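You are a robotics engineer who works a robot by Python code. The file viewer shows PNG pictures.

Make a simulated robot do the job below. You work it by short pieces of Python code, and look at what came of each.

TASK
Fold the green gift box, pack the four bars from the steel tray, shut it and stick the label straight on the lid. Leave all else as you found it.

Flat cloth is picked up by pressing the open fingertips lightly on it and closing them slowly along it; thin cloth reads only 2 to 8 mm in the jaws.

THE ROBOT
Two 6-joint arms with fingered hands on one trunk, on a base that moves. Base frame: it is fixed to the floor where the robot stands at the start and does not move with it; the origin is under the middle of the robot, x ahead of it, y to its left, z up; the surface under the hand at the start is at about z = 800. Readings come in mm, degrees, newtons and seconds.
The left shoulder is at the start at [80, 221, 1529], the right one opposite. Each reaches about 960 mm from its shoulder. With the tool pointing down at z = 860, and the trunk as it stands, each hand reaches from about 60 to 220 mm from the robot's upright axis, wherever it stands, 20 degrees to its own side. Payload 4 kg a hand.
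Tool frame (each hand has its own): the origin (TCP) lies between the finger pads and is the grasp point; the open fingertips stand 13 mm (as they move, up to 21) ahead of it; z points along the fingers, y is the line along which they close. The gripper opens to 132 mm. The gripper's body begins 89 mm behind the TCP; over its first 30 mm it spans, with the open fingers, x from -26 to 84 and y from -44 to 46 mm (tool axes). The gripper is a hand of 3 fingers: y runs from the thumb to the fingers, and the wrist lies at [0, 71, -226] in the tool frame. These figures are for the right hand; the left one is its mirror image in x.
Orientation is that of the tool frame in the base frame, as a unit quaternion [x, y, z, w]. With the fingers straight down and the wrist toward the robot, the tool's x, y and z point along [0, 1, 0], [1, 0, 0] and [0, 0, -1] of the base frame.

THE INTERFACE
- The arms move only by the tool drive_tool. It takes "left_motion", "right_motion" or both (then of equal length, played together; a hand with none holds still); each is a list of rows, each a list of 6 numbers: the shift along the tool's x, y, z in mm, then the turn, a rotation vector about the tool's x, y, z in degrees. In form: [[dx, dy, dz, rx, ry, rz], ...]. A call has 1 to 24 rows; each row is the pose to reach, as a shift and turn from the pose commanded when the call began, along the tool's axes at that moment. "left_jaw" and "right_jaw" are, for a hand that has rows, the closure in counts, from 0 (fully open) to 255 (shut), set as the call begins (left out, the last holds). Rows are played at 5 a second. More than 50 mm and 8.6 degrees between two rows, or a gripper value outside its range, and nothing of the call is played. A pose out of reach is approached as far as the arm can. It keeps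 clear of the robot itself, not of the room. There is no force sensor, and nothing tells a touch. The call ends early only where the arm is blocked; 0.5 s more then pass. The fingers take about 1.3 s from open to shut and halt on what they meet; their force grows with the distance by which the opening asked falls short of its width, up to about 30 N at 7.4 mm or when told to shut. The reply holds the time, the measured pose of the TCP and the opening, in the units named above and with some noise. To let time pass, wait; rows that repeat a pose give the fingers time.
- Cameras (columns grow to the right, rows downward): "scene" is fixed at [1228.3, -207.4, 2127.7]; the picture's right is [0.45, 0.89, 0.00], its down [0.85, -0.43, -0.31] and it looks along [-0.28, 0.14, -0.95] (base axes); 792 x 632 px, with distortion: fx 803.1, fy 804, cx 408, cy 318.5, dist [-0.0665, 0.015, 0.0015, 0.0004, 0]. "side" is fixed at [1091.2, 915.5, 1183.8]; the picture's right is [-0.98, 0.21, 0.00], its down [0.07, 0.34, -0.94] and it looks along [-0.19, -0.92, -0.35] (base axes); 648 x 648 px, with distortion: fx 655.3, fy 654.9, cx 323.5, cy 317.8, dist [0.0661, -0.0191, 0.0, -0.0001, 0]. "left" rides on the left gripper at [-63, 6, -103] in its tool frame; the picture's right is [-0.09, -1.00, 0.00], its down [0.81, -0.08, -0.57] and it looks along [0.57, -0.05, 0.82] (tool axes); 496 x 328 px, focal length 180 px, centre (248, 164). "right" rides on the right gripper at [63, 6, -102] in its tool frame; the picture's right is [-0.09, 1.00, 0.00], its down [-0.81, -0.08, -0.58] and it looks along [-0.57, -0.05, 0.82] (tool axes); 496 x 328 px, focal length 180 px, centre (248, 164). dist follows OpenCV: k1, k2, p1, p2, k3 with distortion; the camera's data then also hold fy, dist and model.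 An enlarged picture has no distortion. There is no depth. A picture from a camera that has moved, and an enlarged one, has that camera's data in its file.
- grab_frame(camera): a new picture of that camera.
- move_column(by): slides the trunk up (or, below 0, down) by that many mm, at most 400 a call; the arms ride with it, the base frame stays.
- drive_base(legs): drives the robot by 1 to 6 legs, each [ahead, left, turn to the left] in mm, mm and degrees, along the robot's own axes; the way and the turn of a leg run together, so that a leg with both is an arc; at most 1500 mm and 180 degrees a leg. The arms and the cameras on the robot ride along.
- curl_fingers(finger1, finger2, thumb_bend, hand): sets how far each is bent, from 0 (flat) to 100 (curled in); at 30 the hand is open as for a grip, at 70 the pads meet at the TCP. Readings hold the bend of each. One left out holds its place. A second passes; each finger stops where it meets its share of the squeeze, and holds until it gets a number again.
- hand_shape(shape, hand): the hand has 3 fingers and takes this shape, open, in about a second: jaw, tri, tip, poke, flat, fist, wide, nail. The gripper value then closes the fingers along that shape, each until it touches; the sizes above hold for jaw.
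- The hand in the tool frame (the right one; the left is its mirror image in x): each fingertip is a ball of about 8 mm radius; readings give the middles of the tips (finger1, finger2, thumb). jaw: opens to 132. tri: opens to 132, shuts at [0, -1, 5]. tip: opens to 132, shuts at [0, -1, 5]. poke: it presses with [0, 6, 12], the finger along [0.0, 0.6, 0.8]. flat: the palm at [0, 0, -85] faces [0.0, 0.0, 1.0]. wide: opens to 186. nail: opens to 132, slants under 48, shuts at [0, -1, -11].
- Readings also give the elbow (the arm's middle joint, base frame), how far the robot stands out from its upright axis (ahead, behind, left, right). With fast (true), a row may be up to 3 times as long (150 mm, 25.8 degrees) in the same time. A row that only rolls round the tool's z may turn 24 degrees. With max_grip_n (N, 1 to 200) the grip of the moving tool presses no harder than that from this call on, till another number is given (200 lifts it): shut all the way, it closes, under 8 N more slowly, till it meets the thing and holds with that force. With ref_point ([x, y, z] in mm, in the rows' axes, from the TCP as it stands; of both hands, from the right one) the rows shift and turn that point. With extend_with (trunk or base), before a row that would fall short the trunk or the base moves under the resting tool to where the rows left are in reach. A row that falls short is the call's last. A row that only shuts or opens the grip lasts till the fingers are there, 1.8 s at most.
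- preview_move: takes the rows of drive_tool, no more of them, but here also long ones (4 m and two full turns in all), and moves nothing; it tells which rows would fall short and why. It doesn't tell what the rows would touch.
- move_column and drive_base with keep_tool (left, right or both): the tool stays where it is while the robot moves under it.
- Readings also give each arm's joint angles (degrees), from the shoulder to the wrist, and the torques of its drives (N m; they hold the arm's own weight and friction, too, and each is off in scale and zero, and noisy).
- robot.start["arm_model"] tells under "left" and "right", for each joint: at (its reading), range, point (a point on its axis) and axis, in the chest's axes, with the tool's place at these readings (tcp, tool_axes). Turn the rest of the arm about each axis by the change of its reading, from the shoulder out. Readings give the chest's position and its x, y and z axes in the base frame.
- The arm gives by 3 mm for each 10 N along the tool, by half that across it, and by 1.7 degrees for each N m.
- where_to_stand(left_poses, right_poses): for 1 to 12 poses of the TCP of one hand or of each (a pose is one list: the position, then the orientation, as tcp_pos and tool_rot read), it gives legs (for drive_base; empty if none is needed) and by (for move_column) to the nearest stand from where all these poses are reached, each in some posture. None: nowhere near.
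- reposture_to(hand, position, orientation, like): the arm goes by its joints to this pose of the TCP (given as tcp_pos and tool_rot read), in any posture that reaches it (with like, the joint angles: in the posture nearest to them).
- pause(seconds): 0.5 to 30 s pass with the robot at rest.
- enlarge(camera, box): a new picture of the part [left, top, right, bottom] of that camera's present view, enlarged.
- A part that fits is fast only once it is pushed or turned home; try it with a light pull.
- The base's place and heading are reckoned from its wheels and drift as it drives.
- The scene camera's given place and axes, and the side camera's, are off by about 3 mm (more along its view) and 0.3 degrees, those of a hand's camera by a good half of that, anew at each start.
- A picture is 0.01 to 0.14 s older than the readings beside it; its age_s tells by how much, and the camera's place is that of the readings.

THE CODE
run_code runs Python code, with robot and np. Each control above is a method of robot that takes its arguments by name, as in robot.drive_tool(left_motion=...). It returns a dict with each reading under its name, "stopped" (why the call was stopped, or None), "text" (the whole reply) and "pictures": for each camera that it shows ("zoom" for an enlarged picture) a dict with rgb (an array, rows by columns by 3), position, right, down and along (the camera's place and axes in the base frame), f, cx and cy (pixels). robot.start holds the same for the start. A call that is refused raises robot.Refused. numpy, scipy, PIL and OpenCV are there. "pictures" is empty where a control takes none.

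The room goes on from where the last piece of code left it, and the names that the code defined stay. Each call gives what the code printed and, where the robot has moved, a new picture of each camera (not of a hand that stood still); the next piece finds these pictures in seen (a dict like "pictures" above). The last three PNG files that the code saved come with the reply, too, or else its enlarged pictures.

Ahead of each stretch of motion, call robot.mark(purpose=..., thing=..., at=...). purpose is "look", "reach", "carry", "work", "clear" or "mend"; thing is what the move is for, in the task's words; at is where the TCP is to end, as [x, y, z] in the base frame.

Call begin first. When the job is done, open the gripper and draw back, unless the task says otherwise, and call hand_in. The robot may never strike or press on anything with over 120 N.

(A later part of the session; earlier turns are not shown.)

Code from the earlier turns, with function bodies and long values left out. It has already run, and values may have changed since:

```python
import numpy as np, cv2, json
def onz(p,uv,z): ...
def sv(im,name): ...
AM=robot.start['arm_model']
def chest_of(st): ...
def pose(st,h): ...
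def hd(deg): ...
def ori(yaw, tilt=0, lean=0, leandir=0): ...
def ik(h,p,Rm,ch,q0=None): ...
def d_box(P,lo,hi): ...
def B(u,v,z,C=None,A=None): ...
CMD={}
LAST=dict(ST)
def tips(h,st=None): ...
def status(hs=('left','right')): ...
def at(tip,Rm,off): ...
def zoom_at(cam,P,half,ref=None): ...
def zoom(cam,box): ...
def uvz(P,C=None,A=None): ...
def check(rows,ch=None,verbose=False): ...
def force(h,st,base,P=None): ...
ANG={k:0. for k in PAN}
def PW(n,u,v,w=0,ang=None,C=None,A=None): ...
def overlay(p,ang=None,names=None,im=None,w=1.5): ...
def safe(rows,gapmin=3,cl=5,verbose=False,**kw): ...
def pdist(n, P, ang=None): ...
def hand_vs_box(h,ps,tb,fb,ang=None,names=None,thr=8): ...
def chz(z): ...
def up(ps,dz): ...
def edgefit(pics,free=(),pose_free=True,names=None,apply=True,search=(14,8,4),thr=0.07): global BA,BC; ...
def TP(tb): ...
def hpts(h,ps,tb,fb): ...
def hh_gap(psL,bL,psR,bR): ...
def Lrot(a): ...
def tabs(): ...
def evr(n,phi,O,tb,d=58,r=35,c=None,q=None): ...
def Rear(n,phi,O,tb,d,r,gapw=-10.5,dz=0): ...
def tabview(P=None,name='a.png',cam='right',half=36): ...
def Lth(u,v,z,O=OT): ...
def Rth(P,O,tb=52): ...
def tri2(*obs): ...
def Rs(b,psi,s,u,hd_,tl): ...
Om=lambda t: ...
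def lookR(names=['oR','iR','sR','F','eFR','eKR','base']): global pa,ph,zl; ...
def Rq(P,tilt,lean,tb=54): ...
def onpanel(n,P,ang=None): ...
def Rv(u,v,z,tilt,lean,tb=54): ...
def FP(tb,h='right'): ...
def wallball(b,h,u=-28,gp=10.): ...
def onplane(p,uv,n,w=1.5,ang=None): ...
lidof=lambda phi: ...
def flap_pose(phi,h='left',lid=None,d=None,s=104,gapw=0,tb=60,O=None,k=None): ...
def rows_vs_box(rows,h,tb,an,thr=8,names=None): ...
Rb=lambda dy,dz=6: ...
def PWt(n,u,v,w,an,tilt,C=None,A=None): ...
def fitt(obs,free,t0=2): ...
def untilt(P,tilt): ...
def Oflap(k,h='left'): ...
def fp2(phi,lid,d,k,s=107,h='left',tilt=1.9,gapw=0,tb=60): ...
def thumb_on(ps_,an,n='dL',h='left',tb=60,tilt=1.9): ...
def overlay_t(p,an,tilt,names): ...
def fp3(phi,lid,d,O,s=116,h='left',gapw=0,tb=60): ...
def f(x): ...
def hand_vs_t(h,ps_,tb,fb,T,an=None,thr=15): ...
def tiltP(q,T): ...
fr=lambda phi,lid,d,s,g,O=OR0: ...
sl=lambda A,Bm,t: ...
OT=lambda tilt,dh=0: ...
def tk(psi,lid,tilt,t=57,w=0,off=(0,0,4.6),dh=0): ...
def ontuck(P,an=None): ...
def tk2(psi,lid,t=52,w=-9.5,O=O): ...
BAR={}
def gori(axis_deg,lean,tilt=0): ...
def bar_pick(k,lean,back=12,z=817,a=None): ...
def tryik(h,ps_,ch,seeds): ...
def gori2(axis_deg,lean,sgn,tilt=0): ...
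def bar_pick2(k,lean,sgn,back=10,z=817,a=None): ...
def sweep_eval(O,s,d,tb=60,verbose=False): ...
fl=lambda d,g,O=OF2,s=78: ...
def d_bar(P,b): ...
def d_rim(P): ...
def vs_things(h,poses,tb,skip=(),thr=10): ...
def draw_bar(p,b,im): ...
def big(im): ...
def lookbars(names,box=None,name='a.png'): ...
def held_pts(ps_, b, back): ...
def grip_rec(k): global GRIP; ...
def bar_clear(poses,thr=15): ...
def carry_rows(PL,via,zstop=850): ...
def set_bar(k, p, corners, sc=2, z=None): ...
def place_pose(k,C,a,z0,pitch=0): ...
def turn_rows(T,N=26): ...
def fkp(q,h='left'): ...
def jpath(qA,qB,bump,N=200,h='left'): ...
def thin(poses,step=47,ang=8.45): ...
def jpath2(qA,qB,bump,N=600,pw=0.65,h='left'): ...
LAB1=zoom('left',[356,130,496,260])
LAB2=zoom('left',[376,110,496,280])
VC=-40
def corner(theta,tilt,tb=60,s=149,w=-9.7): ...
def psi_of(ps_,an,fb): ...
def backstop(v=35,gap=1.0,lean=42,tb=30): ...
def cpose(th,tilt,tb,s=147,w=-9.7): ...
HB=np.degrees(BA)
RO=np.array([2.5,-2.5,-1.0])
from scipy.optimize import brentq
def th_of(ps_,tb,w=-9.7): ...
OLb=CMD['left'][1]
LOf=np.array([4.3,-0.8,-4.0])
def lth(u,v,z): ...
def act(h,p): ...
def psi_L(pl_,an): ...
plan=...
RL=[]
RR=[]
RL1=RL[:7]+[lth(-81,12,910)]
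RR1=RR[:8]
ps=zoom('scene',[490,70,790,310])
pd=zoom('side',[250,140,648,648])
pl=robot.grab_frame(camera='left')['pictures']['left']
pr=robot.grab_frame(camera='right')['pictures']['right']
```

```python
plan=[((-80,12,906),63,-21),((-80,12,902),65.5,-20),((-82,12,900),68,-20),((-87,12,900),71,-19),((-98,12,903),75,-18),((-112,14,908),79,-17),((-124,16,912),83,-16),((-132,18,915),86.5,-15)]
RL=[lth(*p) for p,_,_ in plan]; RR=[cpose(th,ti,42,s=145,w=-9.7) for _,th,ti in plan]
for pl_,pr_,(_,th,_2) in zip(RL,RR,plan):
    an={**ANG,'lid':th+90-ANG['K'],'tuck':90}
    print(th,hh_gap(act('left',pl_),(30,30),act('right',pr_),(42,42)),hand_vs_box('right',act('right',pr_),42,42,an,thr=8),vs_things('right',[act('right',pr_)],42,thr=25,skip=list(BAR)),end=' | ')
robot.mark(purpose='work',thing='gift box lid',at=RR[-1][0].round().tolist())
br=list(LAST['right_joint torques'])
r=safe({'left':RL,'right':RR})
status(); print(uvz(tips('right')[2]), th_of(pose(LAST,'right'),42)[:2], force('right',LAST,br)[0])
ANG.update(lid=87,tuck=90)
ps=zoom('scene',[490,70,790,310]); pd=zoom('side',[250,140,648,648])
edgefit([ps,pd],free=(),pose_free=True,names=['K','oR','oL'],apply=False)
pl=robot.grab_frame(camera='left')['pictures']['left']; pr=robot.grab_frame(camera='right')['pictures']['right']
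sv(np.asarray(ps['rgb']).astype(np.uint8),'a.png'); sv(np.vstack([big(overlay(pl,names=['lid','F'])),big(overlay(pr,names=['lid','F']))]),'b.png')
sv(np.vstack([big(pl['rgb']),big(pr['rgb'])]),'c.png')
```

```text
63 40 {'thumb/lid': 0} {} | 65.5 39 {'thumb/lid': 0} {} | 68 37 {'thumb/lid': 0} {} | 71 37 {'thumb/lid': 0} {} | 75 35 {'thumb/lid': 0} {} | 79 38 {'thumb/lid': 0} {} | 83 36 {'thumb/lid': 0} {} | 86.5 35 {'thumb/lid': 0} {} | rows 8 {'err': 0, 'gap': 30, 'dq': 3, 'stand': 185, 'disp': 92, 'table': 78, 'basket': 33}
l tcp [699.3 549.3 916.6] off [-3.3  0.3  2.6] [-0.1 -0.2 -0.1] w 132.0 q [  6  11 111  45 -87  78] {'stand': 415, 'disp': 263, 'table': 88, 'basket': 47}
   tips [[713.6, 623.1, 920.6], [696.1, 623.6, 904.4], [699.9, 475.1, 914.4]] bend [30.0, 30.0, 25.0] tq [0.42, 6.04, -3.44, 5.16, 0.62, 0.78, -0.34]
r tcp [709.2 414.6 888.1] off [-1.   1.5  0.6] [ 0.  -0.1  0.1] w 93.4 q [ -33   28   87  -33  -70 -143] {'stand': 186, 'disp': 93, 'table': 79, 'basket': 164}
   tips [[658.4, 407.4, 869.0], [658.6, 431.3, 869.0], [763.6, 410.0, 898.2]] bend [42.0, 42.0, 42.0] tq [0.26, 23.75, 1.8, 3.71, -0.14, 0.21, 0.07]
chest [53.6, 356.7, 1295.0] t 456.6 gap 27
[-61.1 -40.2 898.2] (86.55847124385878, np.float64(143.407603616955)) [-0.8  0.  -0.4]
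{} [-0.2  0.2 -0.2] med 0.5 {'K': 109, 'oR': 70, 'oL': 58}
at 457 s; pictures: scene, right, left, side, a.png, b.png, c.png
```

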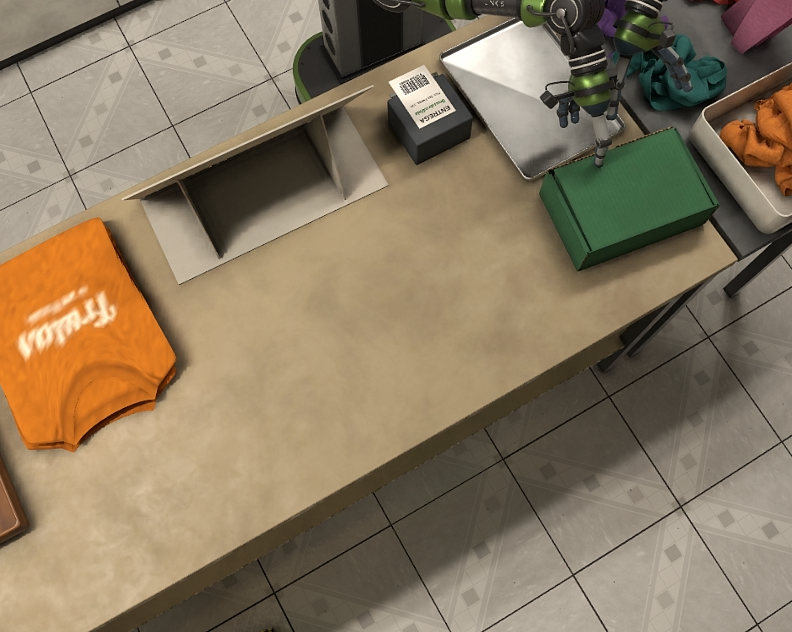

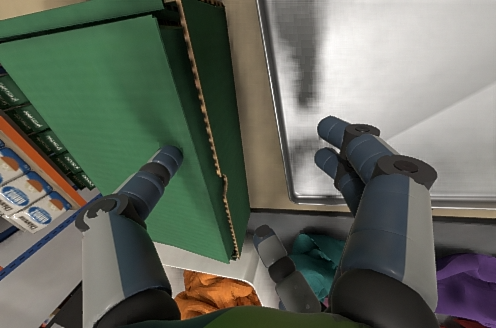

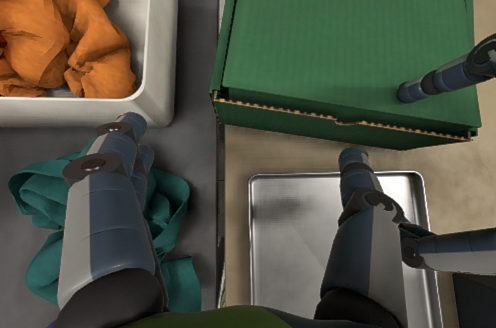

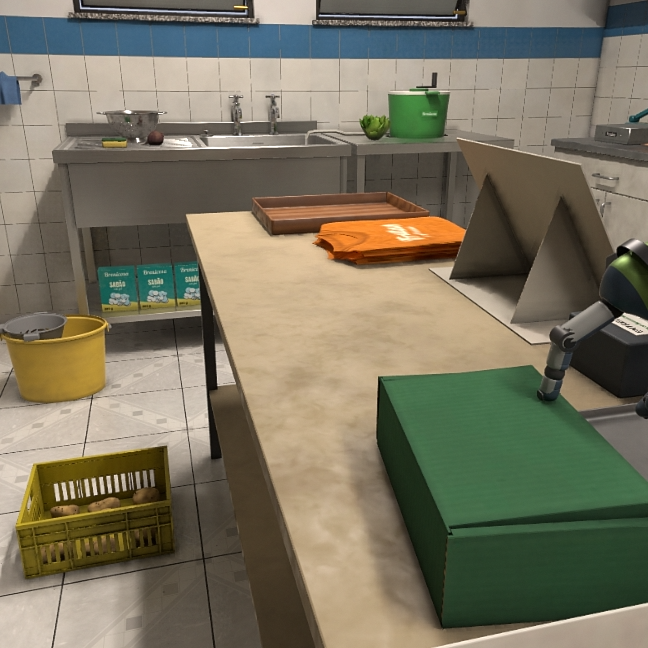

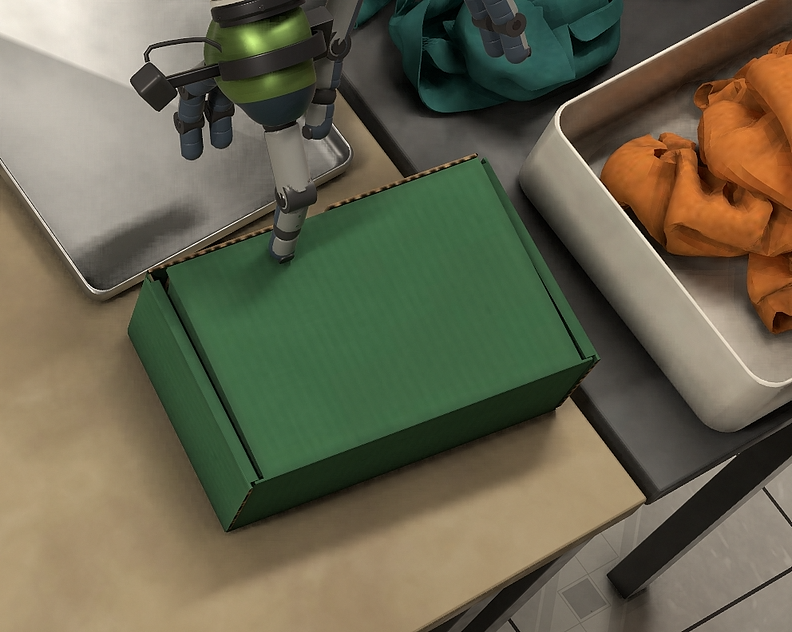

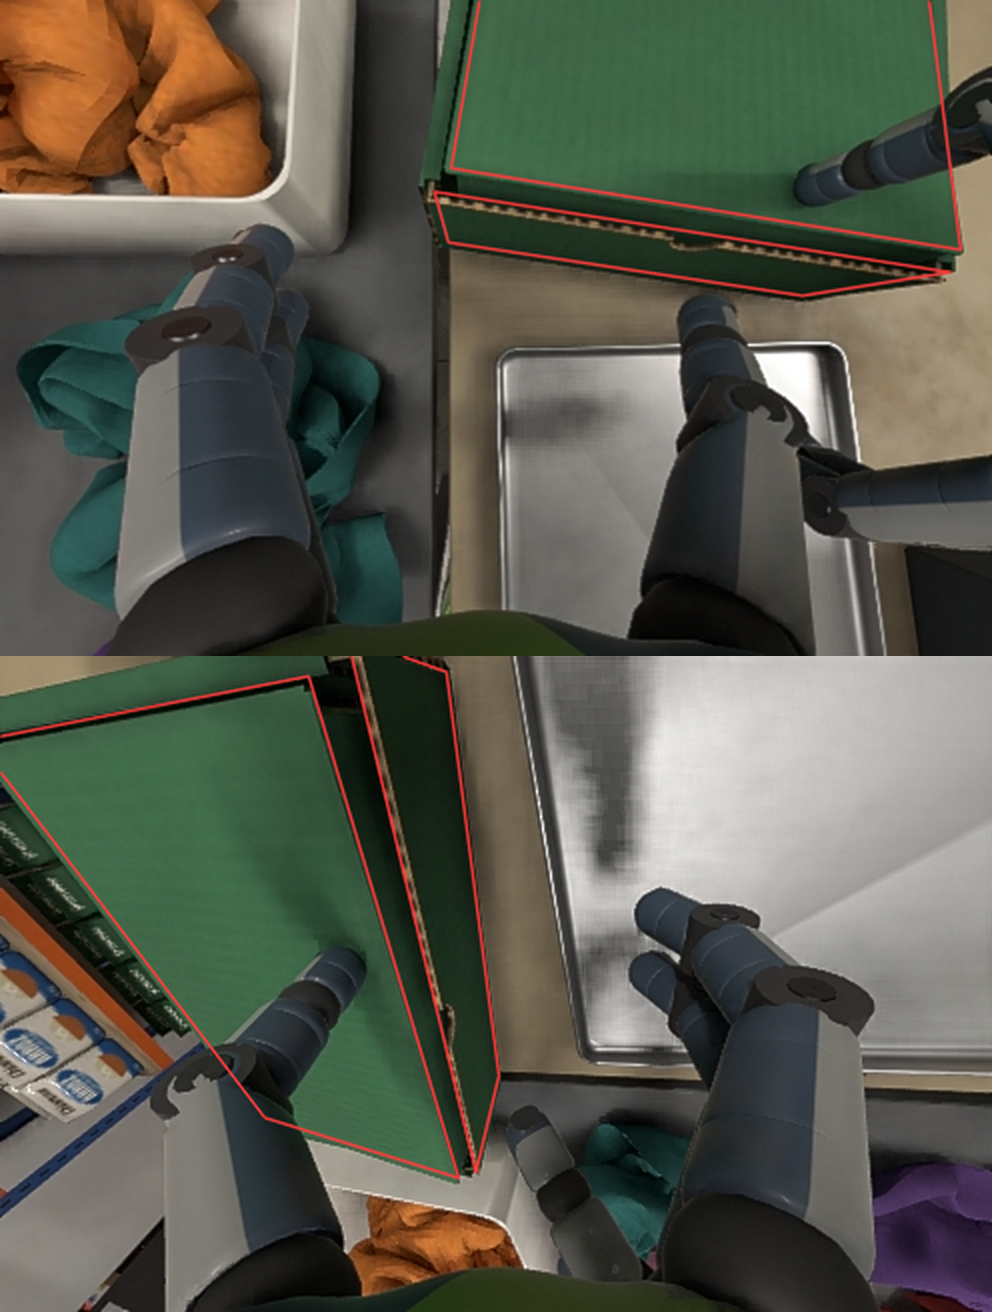

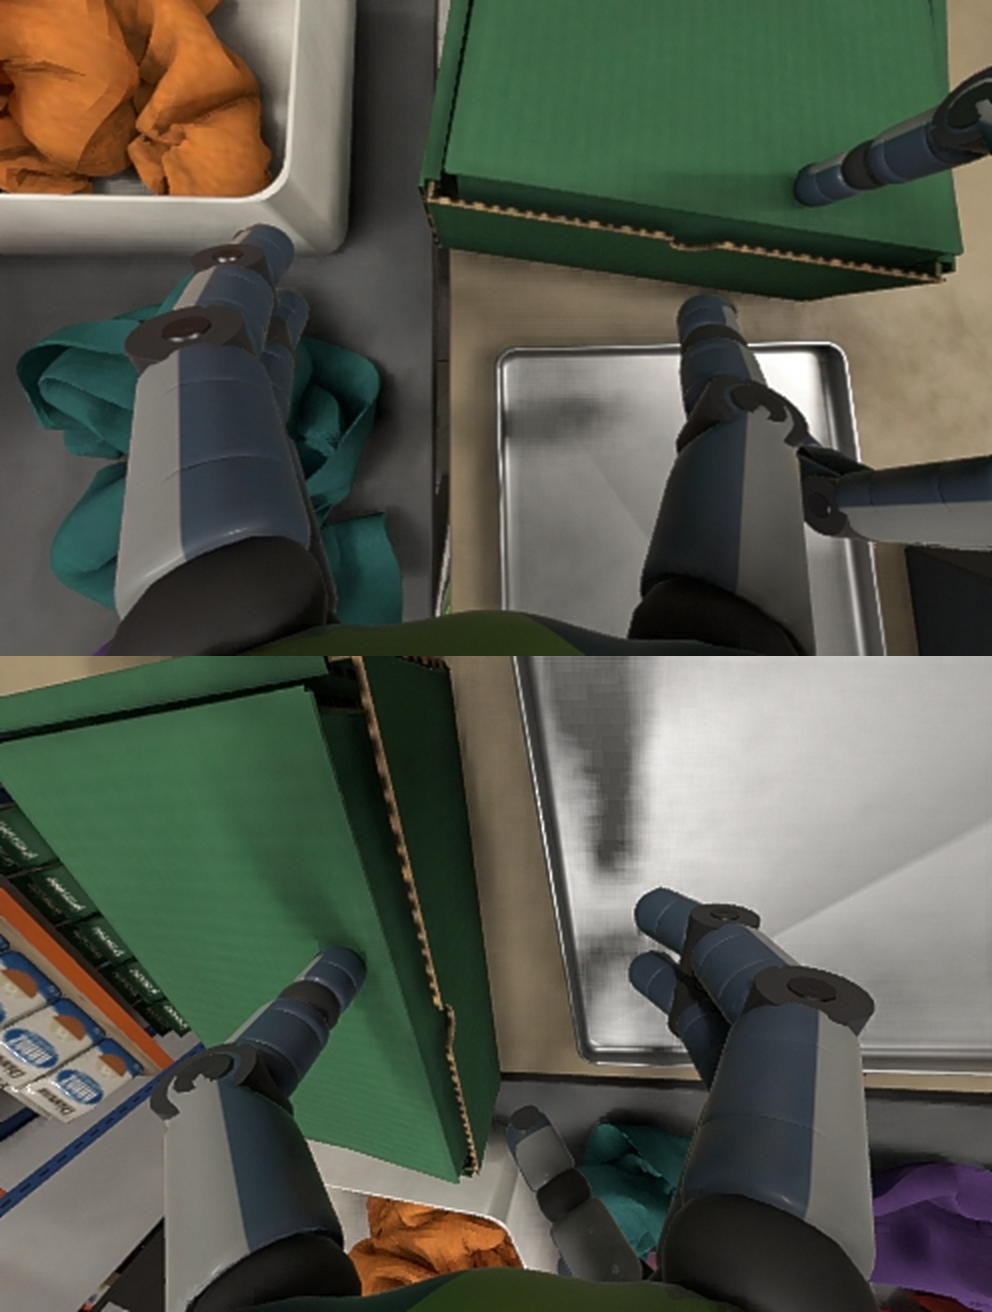

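```python
RR=[cpose(th,-15,42,s=145,w=-9.7) for th in (88.5,90.3,91.5,92.3)]
robot.mark(purpose='work',thing='gift box lid',at=RR[-1][0].round().tolist())
r=safe({'right':RR})
status(('right',)); print(uvz(tips('right')[2]), th_of(pose(LAST,'right'),42)[:2], force('right',LAST,br)[0])
ANG.update(lid=92,tuck=90)
ps=zoom('scene',[490,70,790,310]); pd=zoom('side',[350,340,648,638])
pl=robot.grab_frame(camera='left')['pictures']['left']; pr=robot.grab_frame(camera='right')['pictures']['right']
sv(np.asarray(ps['rgb']).astype(np.uint8),'a.png'); sv(np.asarray(pd['rgb']).astype(np.uint8),'b.png')
sv(np.vstack([big(pl['rgb']),big(pr['rgb'])]),'c.png')
```

```text
rows 4 {'err': 0, 'gap': 21, 'dq': 0, 'stand': 185, 'disp': 91, 'table': 64, 'basket': 164}
r tcp [706.7 416.5 875.4] off [-2.4  3.3  2.6] [ 0.2 -0.1  0.2] w 94.2 q [ -33   27   86  -33  -68 -142] {'stand': 186, 'disp': 92, 'table': 64, 'basket': 161}
   tips [[655.9, 409.3, 856.3], [656.1, 433.3, 856.3], [761.7, 411.4, 887.1]] bend [42.0, 42.0, 42.0] tq [0.17, 21.53, 1.65, 3.99, -0.44, 0.33, 0.1]
chest [53.5, 356.8, 1295.0] t 457.8 gap 
[-63.1 -39.  887.1] (91.62488157122978, np.float64(145.01975985398906)) [ 0.3 -0.6 -0.6]
at 458 s; pictures: scene, right, side, a.png, b.png, c.png
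```

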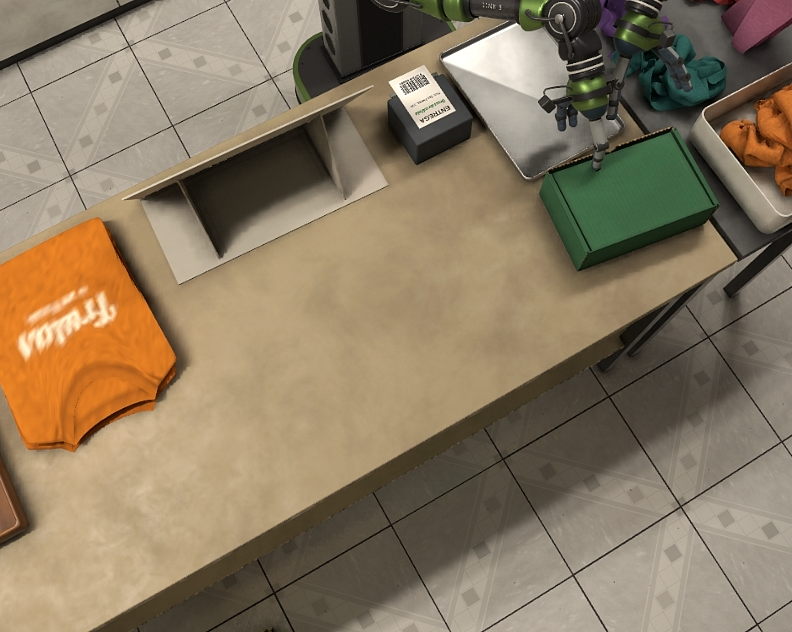

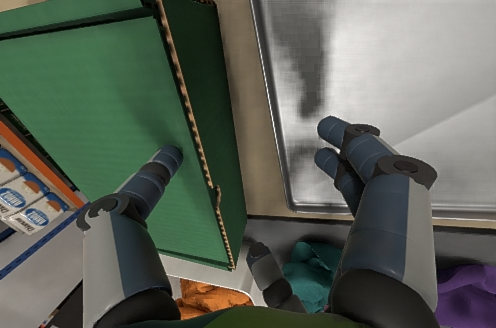

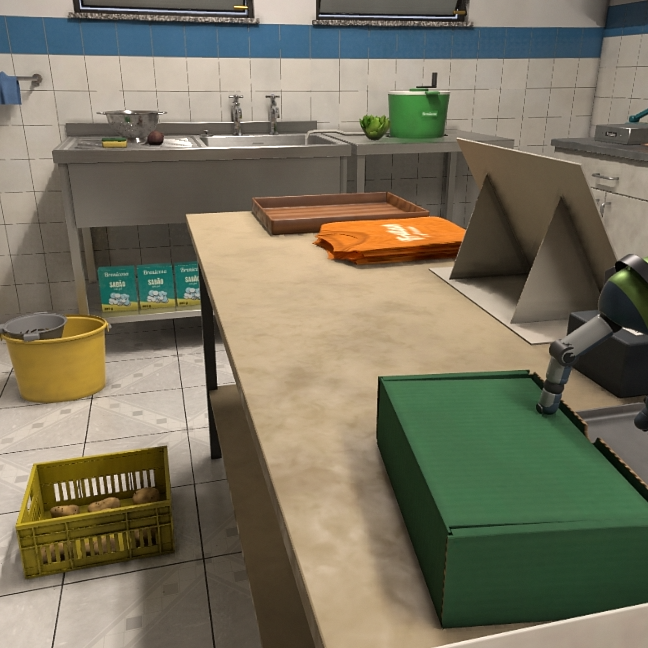

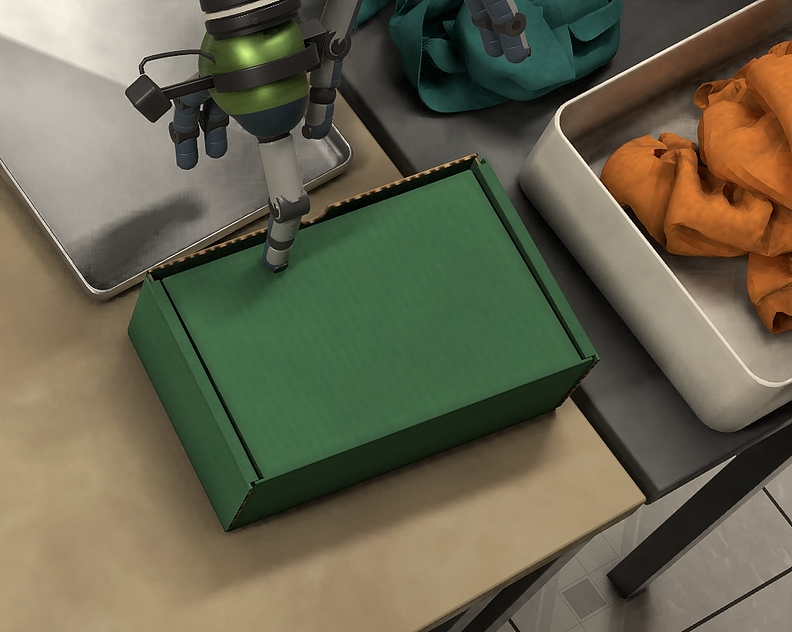

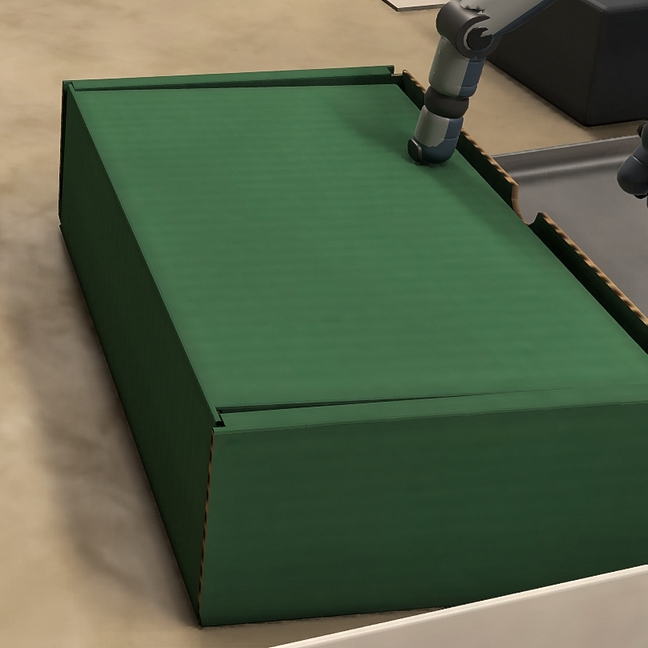

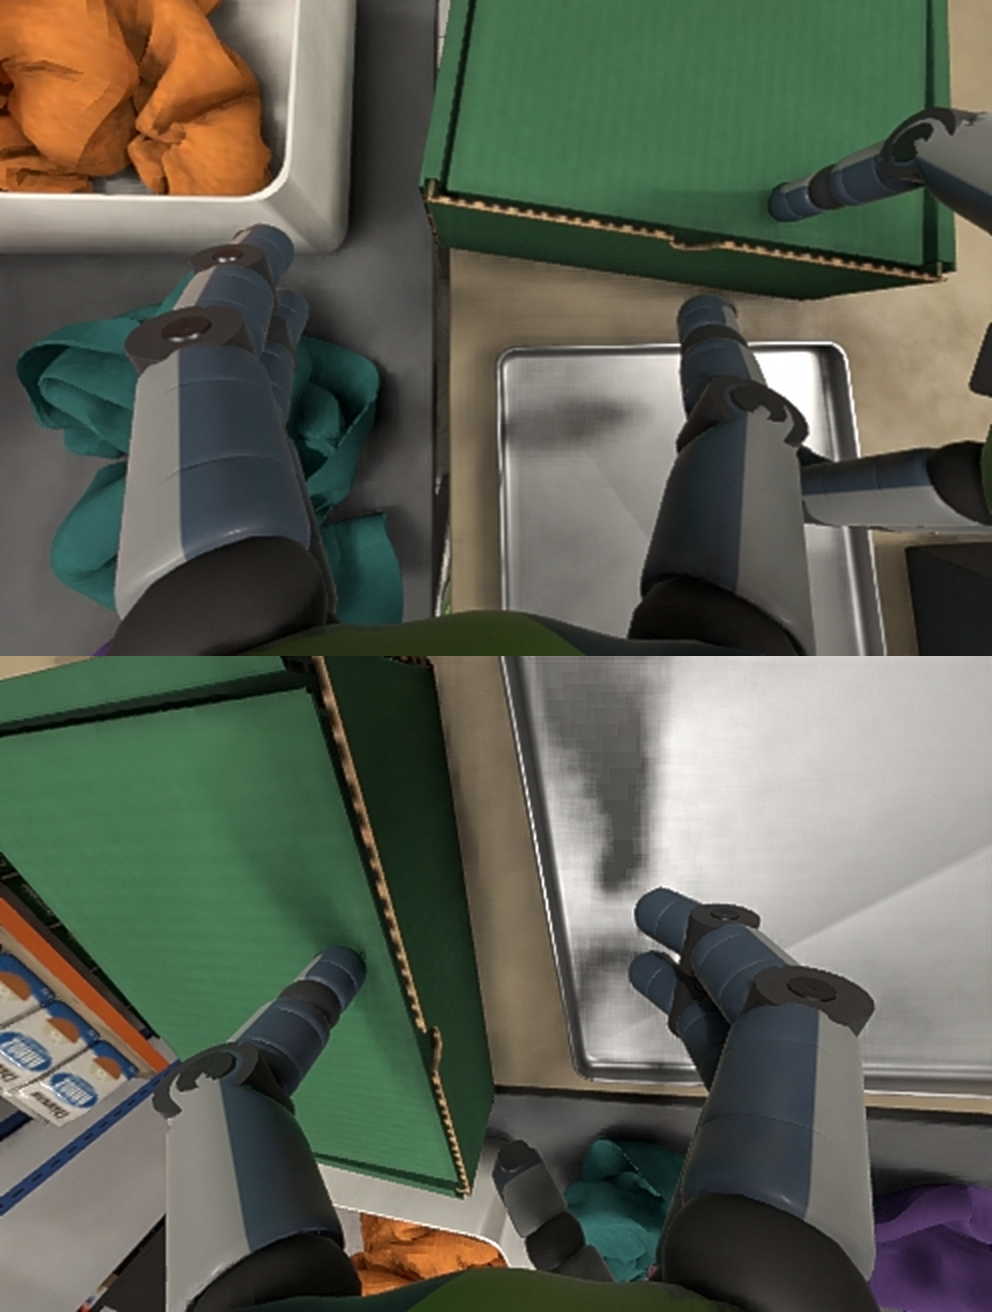

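```python
P0=CMD['right']
RR=[up(P0,5),up(P0,12),(P0[0]+np.array([-4,-4,24]),P0[1])]
robot.mark(purpose='clear',thing='gift box lid',at=RR[-1][0].round().tolist())
r=safe({'right':RR})
status(('right',)); print(uvz(tips('right')[2]))
ps=zoom('scene',[490,70,790,310]); pd=zoom('side',[350,340,648,638])
pl=robot.grab_frame(camera='left')['pictures']['left']; pr=robot.grab_frame(camera='right')['pictures']['right']
sv(np.asarray(ps['rgb']).astype(np.uint8),'a.png'); sv(np.asarray(pd['rgb']).astype(np.uint8),'b.png')
sv(np.vstack([big(pl['rgb']),big(pr['rgb'])]),'c.png')
```

```text
rows 3 {'err': 0, 'gap': 24, 'dq': 2, 'stand': 185, 'disp': 92, 'table': 69, 'basket': 165}
r tcp [704.5 411.4 896.6] off [-0.6  2.2 -0.2] [0.2 0.  0.2] w 93.8 q [ -33   27   89  -32  -71 -144] {'stand': 185, 'disp': 93, 'table': 87, 'basket': 172}
   tips [[653.6, 404.2, 877.6], [653.9, 428.2, 877.7], [759.6, 406.3, 908.2]] bend [42.0, 42.0, 42.0] tq [0.58, 25.44, 1.69, 4.09, -0.6, 0.77, 0.05]
chest [53.8, 356.8, 1295.0] t 459.1 gap 
[-64.7 -44.3 908.2]
at 459 s; pictures: scene, right, side, a.png, b.png, c.png
```

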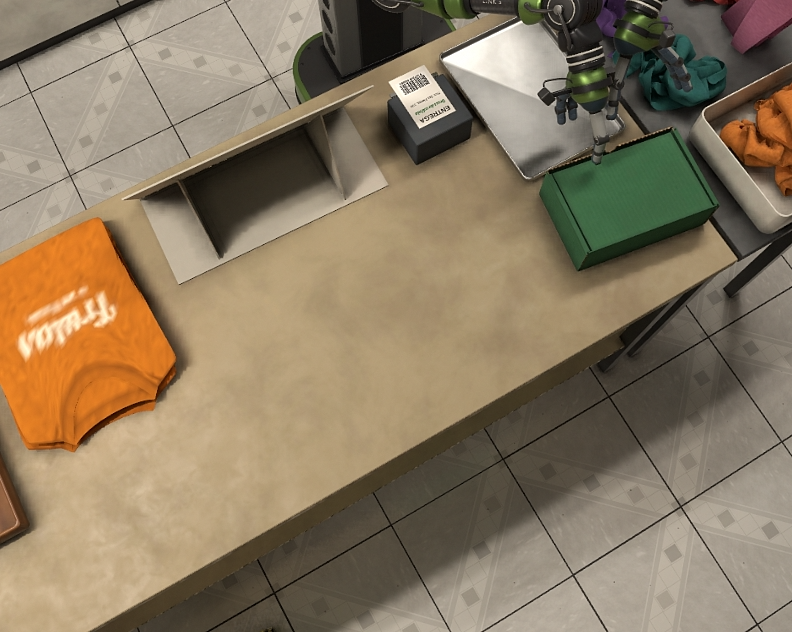

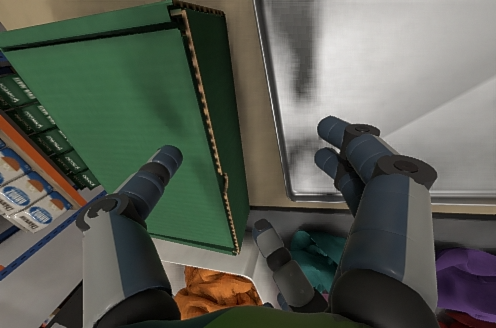

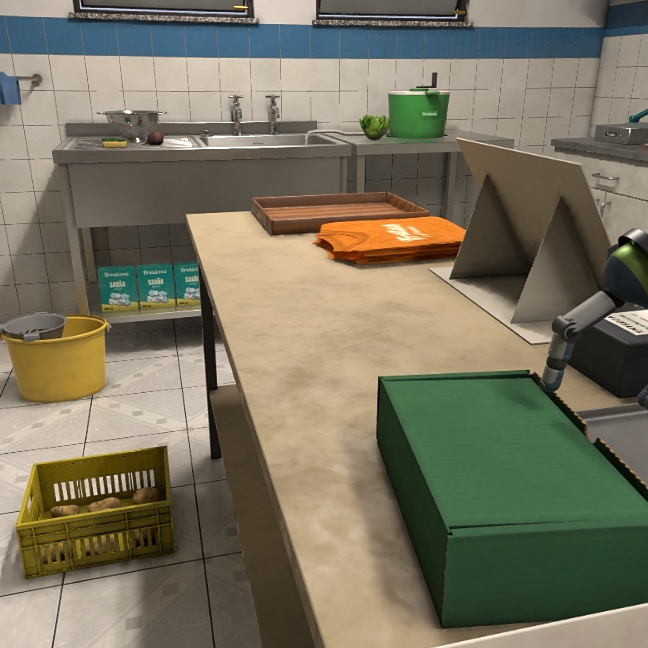

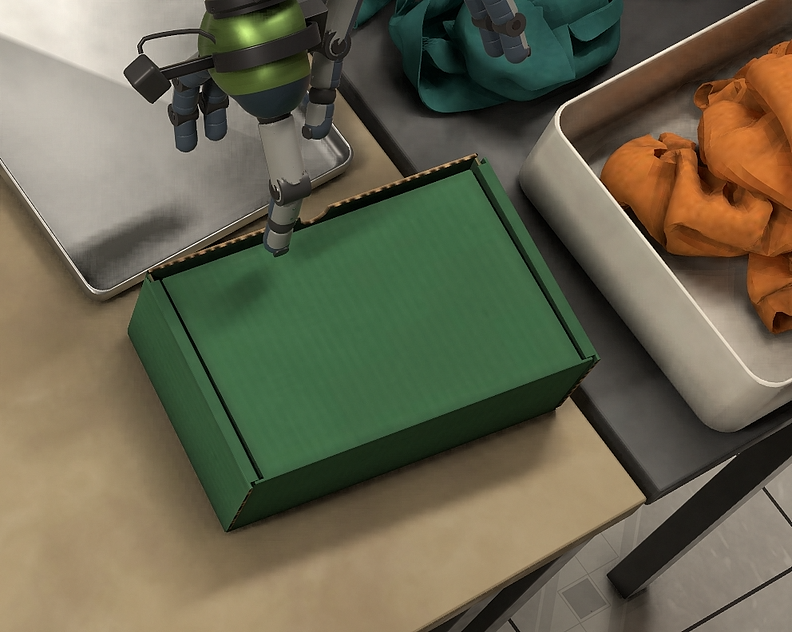

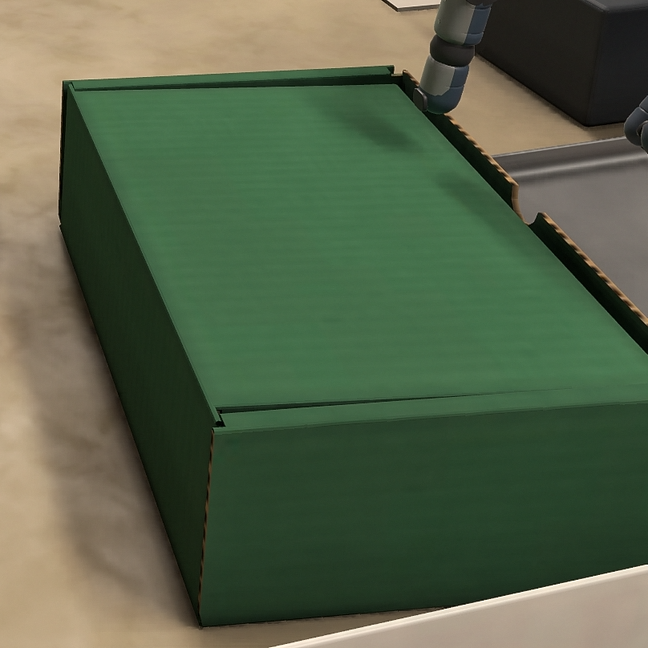

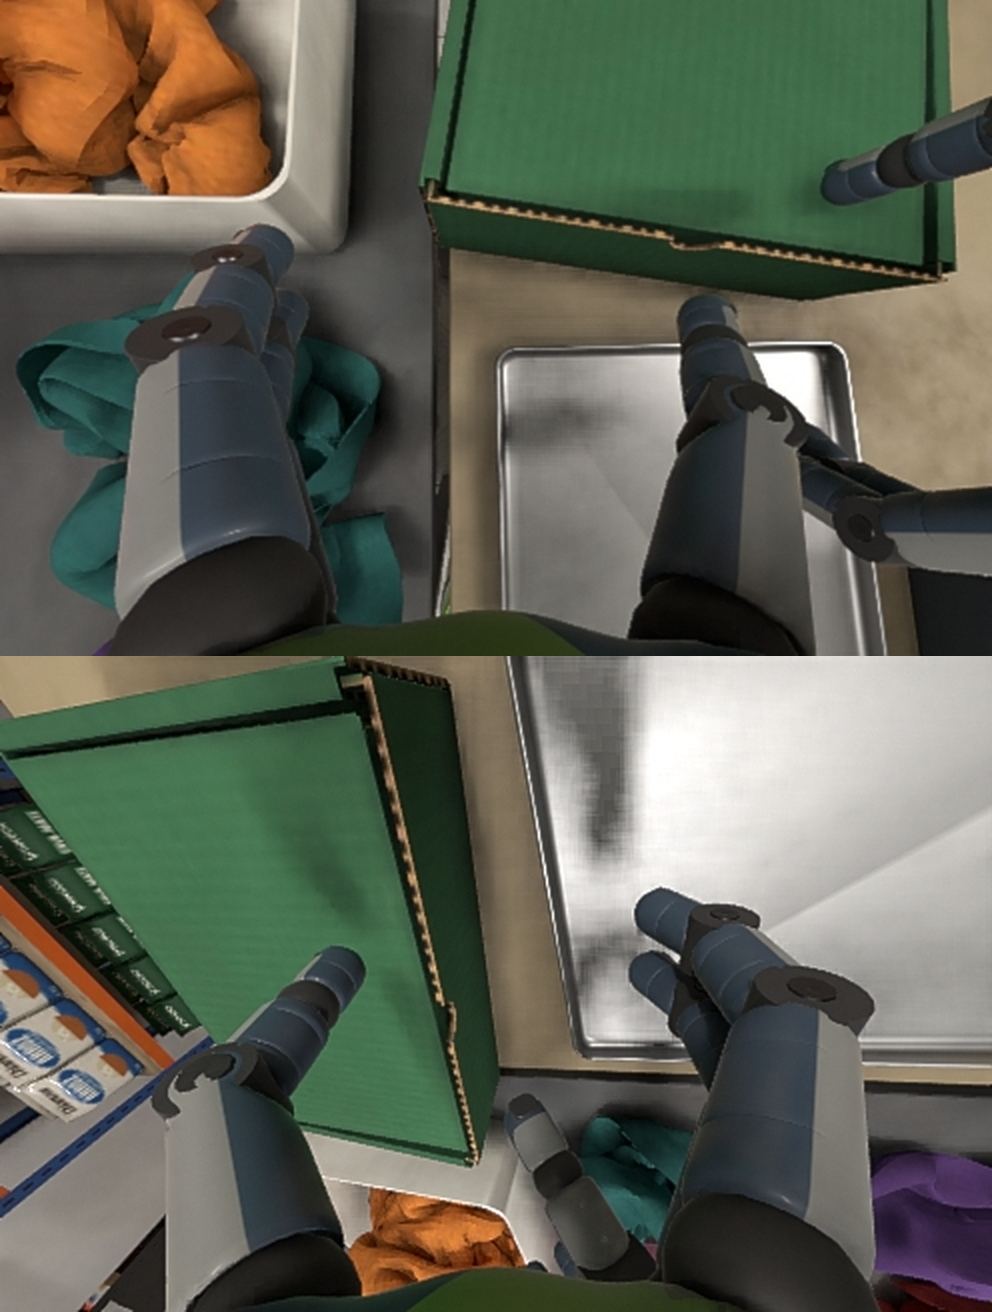

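```python
pa=zoom_at('scene',[490,207,871],66); pb=zoom_at('side',[470,207,860],54)
sv(np.asarray(pa['rgb']).astype(np.uint8),'a.png'); sv(np.asarray(pb['rgb']).astype(np.uint8),'b.png')
def quad(p,thr=200,sel=None):
    im=np.asarray(p['rgb']).astype(np.uint8); m=((im[...,0]>thr)&(im[...,1]>thr-10)&(im[...,2]>thr-30)).astype(np.uint8)
    n,lab,st,_=cv2.connectedComponentsWithStats(m); k=1+np.argmax(st[1:,4]) if sel is None else lab[int(sel[1]),int(sel[0])]
    c=max(cv2.findContours((lab==k).astype(np.uint8),cv2.RETR_EXTERNAL,cv2.CHAIN_APPROX_NONE)[0],key=len)
    return cv2.approxPolyDP(c,4,True)[:,0],c[:,0]
q,cn=quad(pa); print(q.tolist()); print([onz(pa,np.array(x,float),871.5).round(1).tolist() for x in q])
print('near right',tri2((pa,(196,236)),(LAB1,(821/2-.25,557/2-.25))))
print('lip left far/near',tri2((pa,(482,176)),(LAB1,(475/2,305/2)),(LAB2,(843/2,(1195-656)/2))),tri2((pa,(492,192)),(LAB1,(500/2,264/2)),(LAB2,(880/2,(1160-656)/2))))
print('far left',tri2((pa,(596,408)),(globals()['pb'],(570,339))))
pl=robot.grab_frame(camera='left')['pictures']['left']
print(robot.start.keys()); print({k:v for k,v in LAST.items() if 'out' in k or 'stand' in k or 'base' in k or 'elbow' in k})
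```

```text
[[408, 133], [196, 235], [380, 514], [595, 407]]
[[431.3, 239.5, 871.5], [434.5, 163.9, 871.5], [548.2, 169.6, 871.5], [544.7, 245.3, 871.5]]
near right (array([436.3, 162.9, 874.4]), [[-0.6, -1.2], [0.2, -1.0]])
lip left far/near (array([457.3, 251.5, 874.8]), [[-0.9, -1.2], [-1.1, -1.3], [1.7, 0.1]]) (array([463.4, 251.9, 874.1]), [[-0.8, -1.4], [-0.5, -0.5], [1.0, -1.1]])
far left (array([548.3, 243.4, 877. ]), [[-0.1, 0.1], [0.3, -0.6]])
dict_keys(['stopped', 'text', 'clock', 'left_tcp_pos', 'left_tool_rot', 'left_width', 'left_shape', 'left_bend', 'left_fingertips', 'left_joint angles', 'left_joint torques', 'left_elbow', 'right_tcp_pos', 'right_tool_rot', 'right_width', 'right_shape', 'right_bend', 'right_fingertips', 'right_joint angles', 'right_joint torques', 'right_elbow', 'trunk travel left (down, up)', 'robot x, y, heading', 'stands out', 'chest position', 'chest axes', 'pictures', 'arm_model'])
{'left_elbow': [241.7, 586.5, 934.7], 'right_elbow': [307.1, 247.8, 979.6], 'stands out': [720.0, 290.0, 327.0, 319.0], "right joints allow a turn about the tool's z of": [80.0, -20.0], "left joints allow a turn about the tool's z of": [50.0, -80.0]}
at 459 s; pictures: a.png, b.png
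```

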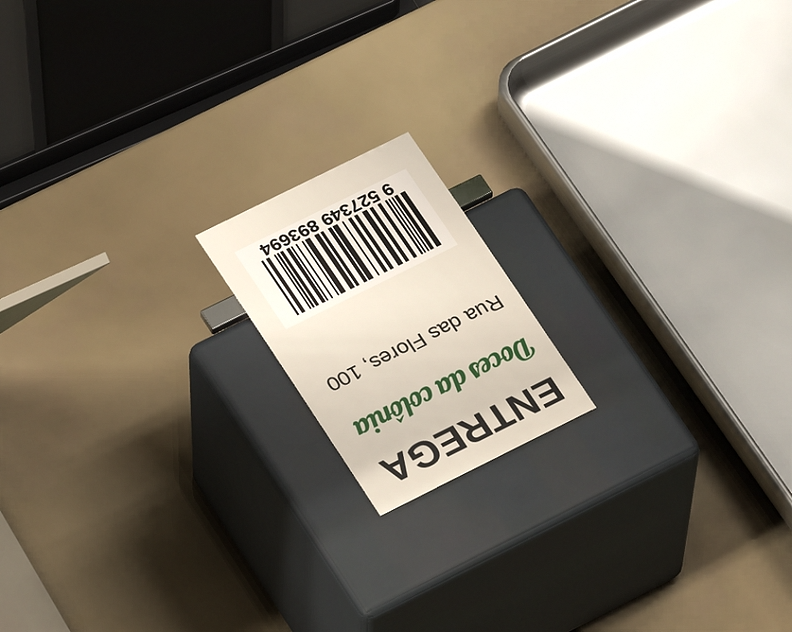

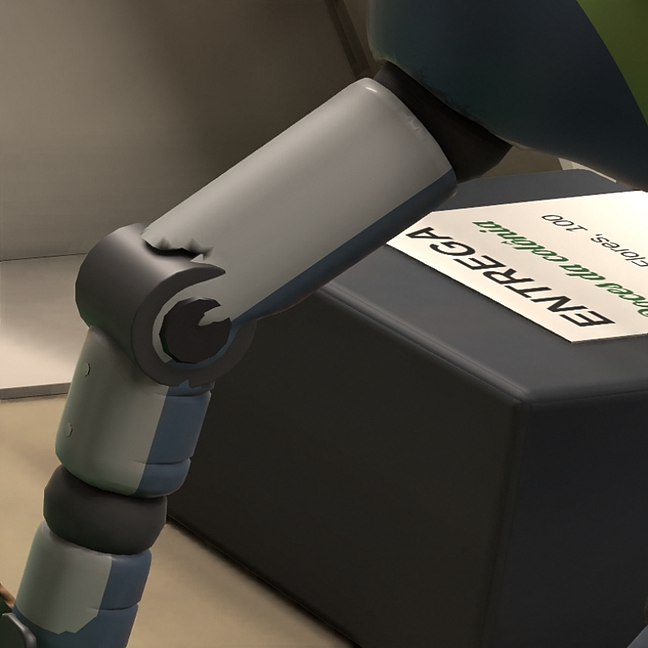

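```python
print(np.array(AM['right']['range']).tolist(), LAST['trunk travel left (down, up)'])
LA=2.8; LN=np.array([434.5,200.6,875.])   # label heading, middle of its near edge
def hor(head,pitch,upy=True): return ori(head,90-pitch) if upy else ori(head+180,-(90-pitch))
qR=np.array(LAST['right_joint angles'],float)
for upy in (True,False):
  for cz in (1295,1400):
    for tag,P,head,pitch in (('grasp',LN+hd(LA)*10,LA,0),('grasp',LN+hd(LA)*10,LA,10),('grasp',LN+hd(LA)*10,LA,20),('mid',np.array([600,320,940.]),0,15),('place',B(-33,0,925),HB,26),('place',B(-20,0,940),HB,40)):
        ps_=at(P,hor(head,pitch,upy),(0,0,4.5)); out=[]
        for seed in ([-20,0,0,110,0,-30,0],[-20,0,0,110,0,30,0],[-20,0,0,110,-80,-30,-80],[-20,0,0,110,0,-30,-160],[-20,0,0,110,80,-30,90],[-20,0,0,110,-80,30,-80]):
            q,e=ik('right',*ps_,chz(cz),seed); s=str(q[[0,1,3,4,5,6]].round().astype(int).tolist())
            if e<1 and s not in out: out.append(s)
        print(upy,cz,tag,pitch,out)
```

```text
[[-107.0, 107.0], [-66.0, 124.0], [0.0, 0.0], [2.0, 147.0], [-164.0, 164.0], [-115.0, 115.0], [-172.0, 172.0]] [-548.0, 292.0]
True 1295 grasp 0 ['[-33, -46, 133, -32, -46, 45]']
True 1295 grasp 10 ['[-29, -44, 138, -19, -59, 31]']
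True 1295 grasp 20 ['[-25, -40, 143, -11, -75, 22]']
True 1295 mid 15 ['[-35, -4, 127, -19, -93, 29]']
True 1295 place 26 ['[-34, 36, 73, -15, -90, 37]']
True 1295 place 40 ['[-30, 47, 63, -6, -102, 34]']
True 1400 grasp 0 ['[-33, -41, 113, -43, -34, 59]']
True 1400 grasp 10 ['[-29, -41, 120, -24, -45, 38]']
True 1400 grasp 20 ['[-25, -39, 125, -13, -59, 26]']
True 1400 mid 15 ['[-35, -9, 113, -20, -75, 35]']
True 1400 place 26 ['[-34, 35, 58, -15, -75, 41]']
True 1400 place 40 ['[-30, 44, 50, -6, -86, 36]']
False 1295 grasp 0 ['[-33, -38, 105, 25, 69, 150]', '[-33, -38, 105, -155, -69, -30]']
False 1295 grasp 10 ['[-36, -42, 114, 34, 58, 142]', '[-36, -42, 114, -146, -58, -38]']
False 1295 grasp 20 ['[-36, -45, 122, 46, 46, 131]', '[-36, -45, 122, -134, -46, -48]']
False 1295 mid 15 ['[-39, -14, 112, 61, 41, 107]', '[-39, -14, 112, -119, -41, -73]']
False 1295 place 26 ['[-38, 26, 69, 75, 44, 97]', '[-38, 26, 69, -105, -44, -83]']
False 1295 place 40 ['[-36, 30, 74, -74, -43, -111]', '[-36, 30, 74, 106, 44, 69]']
False 1400 grasp 0 ['[-33, -28, 79, 23, 84, 157]', '[-33, -28, 80, -157, -84, -23]']
False 1400 grasp 10 ['[-36, -34, 91, 30, 70, 151]', '[-36, -34, 91, -150, -70, -29]']
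False 1400 grasp 20 ['[-36, -38, 101, 39, 57, 144]', '[-36, -38, 101, -141, -57, -36]']
False 1400 mid 15 ['[-39, -12, 93, 47, 51, 127]', '[-39, -12, 93, -133, -51, -53]']
False 1400 place 26 ['[-38, 30, 44, 58, 52, 123]', '[-38, 30, 44, -122, -52, -57]']
False 1400 place 40 ['[-36, 31, 56, -94, -42, -85]', '[-36, 31, 56, 86, 42, 95]']
at 459 s; pictures: none, as the robot has not moved
```

```python
ch=chest_of(LAST); OG=hor(LA,3)
PG=at(LN+hd(LA)*9.5,OG,(0,0,4.5)); PRE=(PG[0]-hd(LA)*32+[0,0,1],OG)
qA,_=ik('right',*CMD['right'],ch,LAST['right_joint angles']); qB,e=ik('right',*PRE,ch,[-31,-47,0,137,-25,-50,38]); print(qA.round(),qB.round(),e)
def d_disp(P,r): return min(d_box(x,(458,145,800),(582,266,875))-y for x,y in zip(P,r))
def d_lab(P,r): return min(d_box(x,(432,162,873),(550,246,877))-y for x,y in zip(P,r))
def report(rows,tb,an=ANG,h='right',verbose=True):
    for i,p in enumerate(rows):
        H=hpts(h,p,tb,tb); P=np.vstack([v[0] for v in H.values()]); r=np.concatenate([v[1] for v in H.values()])
        print(i,p[0].round(),'disp %d lab %d rim %d low %d'%(d_disp(P,r),d_lab(P,r),(d_rim(P)-r).min(),(P[:,2]-r).min()),hand_vs_box(h,p,tb,tb,an,thr=15,names=['lid','F','sR','sL']))
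mid=(np.array([520,312,965.]),None)
best=None
for bump in ([0,0,0,0,0,0,0],[6,0,0,14,0,0,0],[10,0,0,18,0,0,0],[10,-6,0,20,0,0,0]):
    ps_=jpath2(qA,qB,bump,pw=1.0,h='right'); rows=thin(ps_); print(bump,len(rows)); report(rows[::2]+[rows[-1]],55)
```

```text
[ -32.   27.    0.   89.  -32.  -71. -144.] [-44. -50.   0. 136. -37. -53.  55.] 2.0229090778640722e-13
[0, 0, 0, 0, 0, 0, 0] 22
0 [688. 418. 876.] disp 118 lab 145 rim 49 low 853 {'thumb/F': 6}
1 [656. 431. 844.] disp 74 lab 100 rim 18 low 820 {}
2 [625. 438. 822.] disp 65 lab 85 rim 37 low 800 {'thumb/table': 13, 'fing/table': 1}
3 [596. 437. 810.] disp 61 lab 79 rim 42 low 791 {'thumb/table': -4, 'fing/table': -8}
4 [569. 428. 806.] disp 29 lab 49 rim 36 low 787 {'thumb/table': -12, 'fing/table': -6, 'cam/table': 1}
5 [542. 409. 810.] disp 6 lab 27 rim 10 low 785 {'thumb/table': -14, 'fing/table': 4, 'cam/table': -10}
6 [516. 381. 819.] disp 5 lab 17 rim -8 low 787 {'thumb/table': -12, 'body/table': 14, 'cam/table': -10}
7 [490. 344. 832.] disp 8 lab 11 rim -10 low 786 {'thumb/table': -13, 'body/table': 9, 'cam/table': -2}
8 [464. 300. 847.] disp 1 lab 39 rim -7 low 789 {'thumb/table': -10, 'body/table': 10}
9 [437. 252. 862.] disp 8 lab 10 rim 34 low 797 {'thumb/table': -2}
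10 [409. 202. 876.] disp 38 lab 25 rim 78 low 809 {'thumb/table': 10}
11 [408. 199. 876.] disp 39 lab 26 rim 80 low 810 {'thumb/table': 11}
[6, 0, 0, 14, 0, 0, 0] 22
0 [697. 411. 892.] disp 127 lab 153 rim 57 low 868 {'thumb/F': 11}
1 [680. 412. 890.] disp 91 lab 115 rim 64 low 864 {}
2 [662. 410. 897.] disp 68 lab 87 rim 69 low 871 {}
3 [642. 405. 909.] disp 57 lab 72 rim 82 low 886 {}
4 [620. 396. 923.] disp 52 lab 68 rim 81 low 899 {}
5 [594. 381. 936.] disp 51 lab 67 rim 77 low 894 {}
6 [564. 361. 945.] disp 43 lab 52 rim 74 low 891 {}
7 [533. 336. 944.] disp 21 lab 30 rim 70 low 888 {}
8 [498. 303. 933.] disp -3 lab 2 rim 55 low 871 {}
9 [459. 261. 910.] disp -7 lab -4 rim 49 low 843 {}
10 [417. 211. 882.] disp 29 lab 19 rim 71 low 815 {}
11 [408. 199. 876.] disp 39 lab 26 rim 80 low 810 {'thumb/table': 11}
[10, 0, 0, 18, 0, 0, 0] 22
0 [700. 406. 896.] disp 130 lab 155 rim 58 low 872 {'thumb/F': 14}
1 [689. 400. 901.] disp 97 lab 120 rim 65 low 875 {}
2 [677. 391. 914.] disp 74 lab 91 rim 81 low 887 {}
3 [660. 380. 931.] disp 62 lab 72 rim 102 low 907 {}
4 [640. 367. 951.] disp 57 lab 66 rim 103 low 925 {}
5 [615. 352. 969.] disp 56 lab 65 rim 101 low 923 {}
6 [586. 335. 981.] disp 56 lab 66 rim 100 low 921 {}
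7 [552. 316. 981.] disp 57 lab 56 rim 96 low 918 {}
8 [516. 292. 966.] disp 29 lab 27 rim 88 low 904 {}
9 [474. 261. 935.] disp 4 lab -10 rim 65 low 866 {}
10 [426. 218. 892.] disp 20 lab 7 rim 67 low 824 {}
11 [408. 199. 876.] disp 39 lab 26 rim 80 low 810 {'thumb/table': 11}
[10, -6, 0, 20, 0, 0, 0] 22
0 [696. 404. 890.] disp 122 lab 148 rim 55 low 866 {'thumb/F': 9}
1 [676. 392. 885.] disp 77 lab 99 rim 59 low 859 {}
2 [655. 379. 889.] disp 48 lab 61 rim 63 low 864 {}
3 [633. 365. 902.] disp 33 lab 42 rim 81 low 879 {}
4 [607. 350. 919.] disp 26 lab 35 rim 76 low 898 {}
5 [579. 333. 938.] disp 25 lab 34 rim 75 low 897 {}
6 [550. 315. 952.] disp 34 lab 37 rim 77 low 899 {}
7 [521. 296. 957.] disp 34 lab 32 rim 78 low 900 {}
8 [490. 274. 948.] disp 12 lab 10 rim 75 low 887 {}
9 [456. 247. 923.] disp 3 lab -8 rim 69 low 856 {}
10 [417. 210. 886.] disp 29 lab 15 rim 73 low 819 {}
11 [408. 199. 876.] disp 39 lab 26 rim 80 low 810 {'thumb/table': 11}
at 459 s; pictures: none, as the robot has not moved
```

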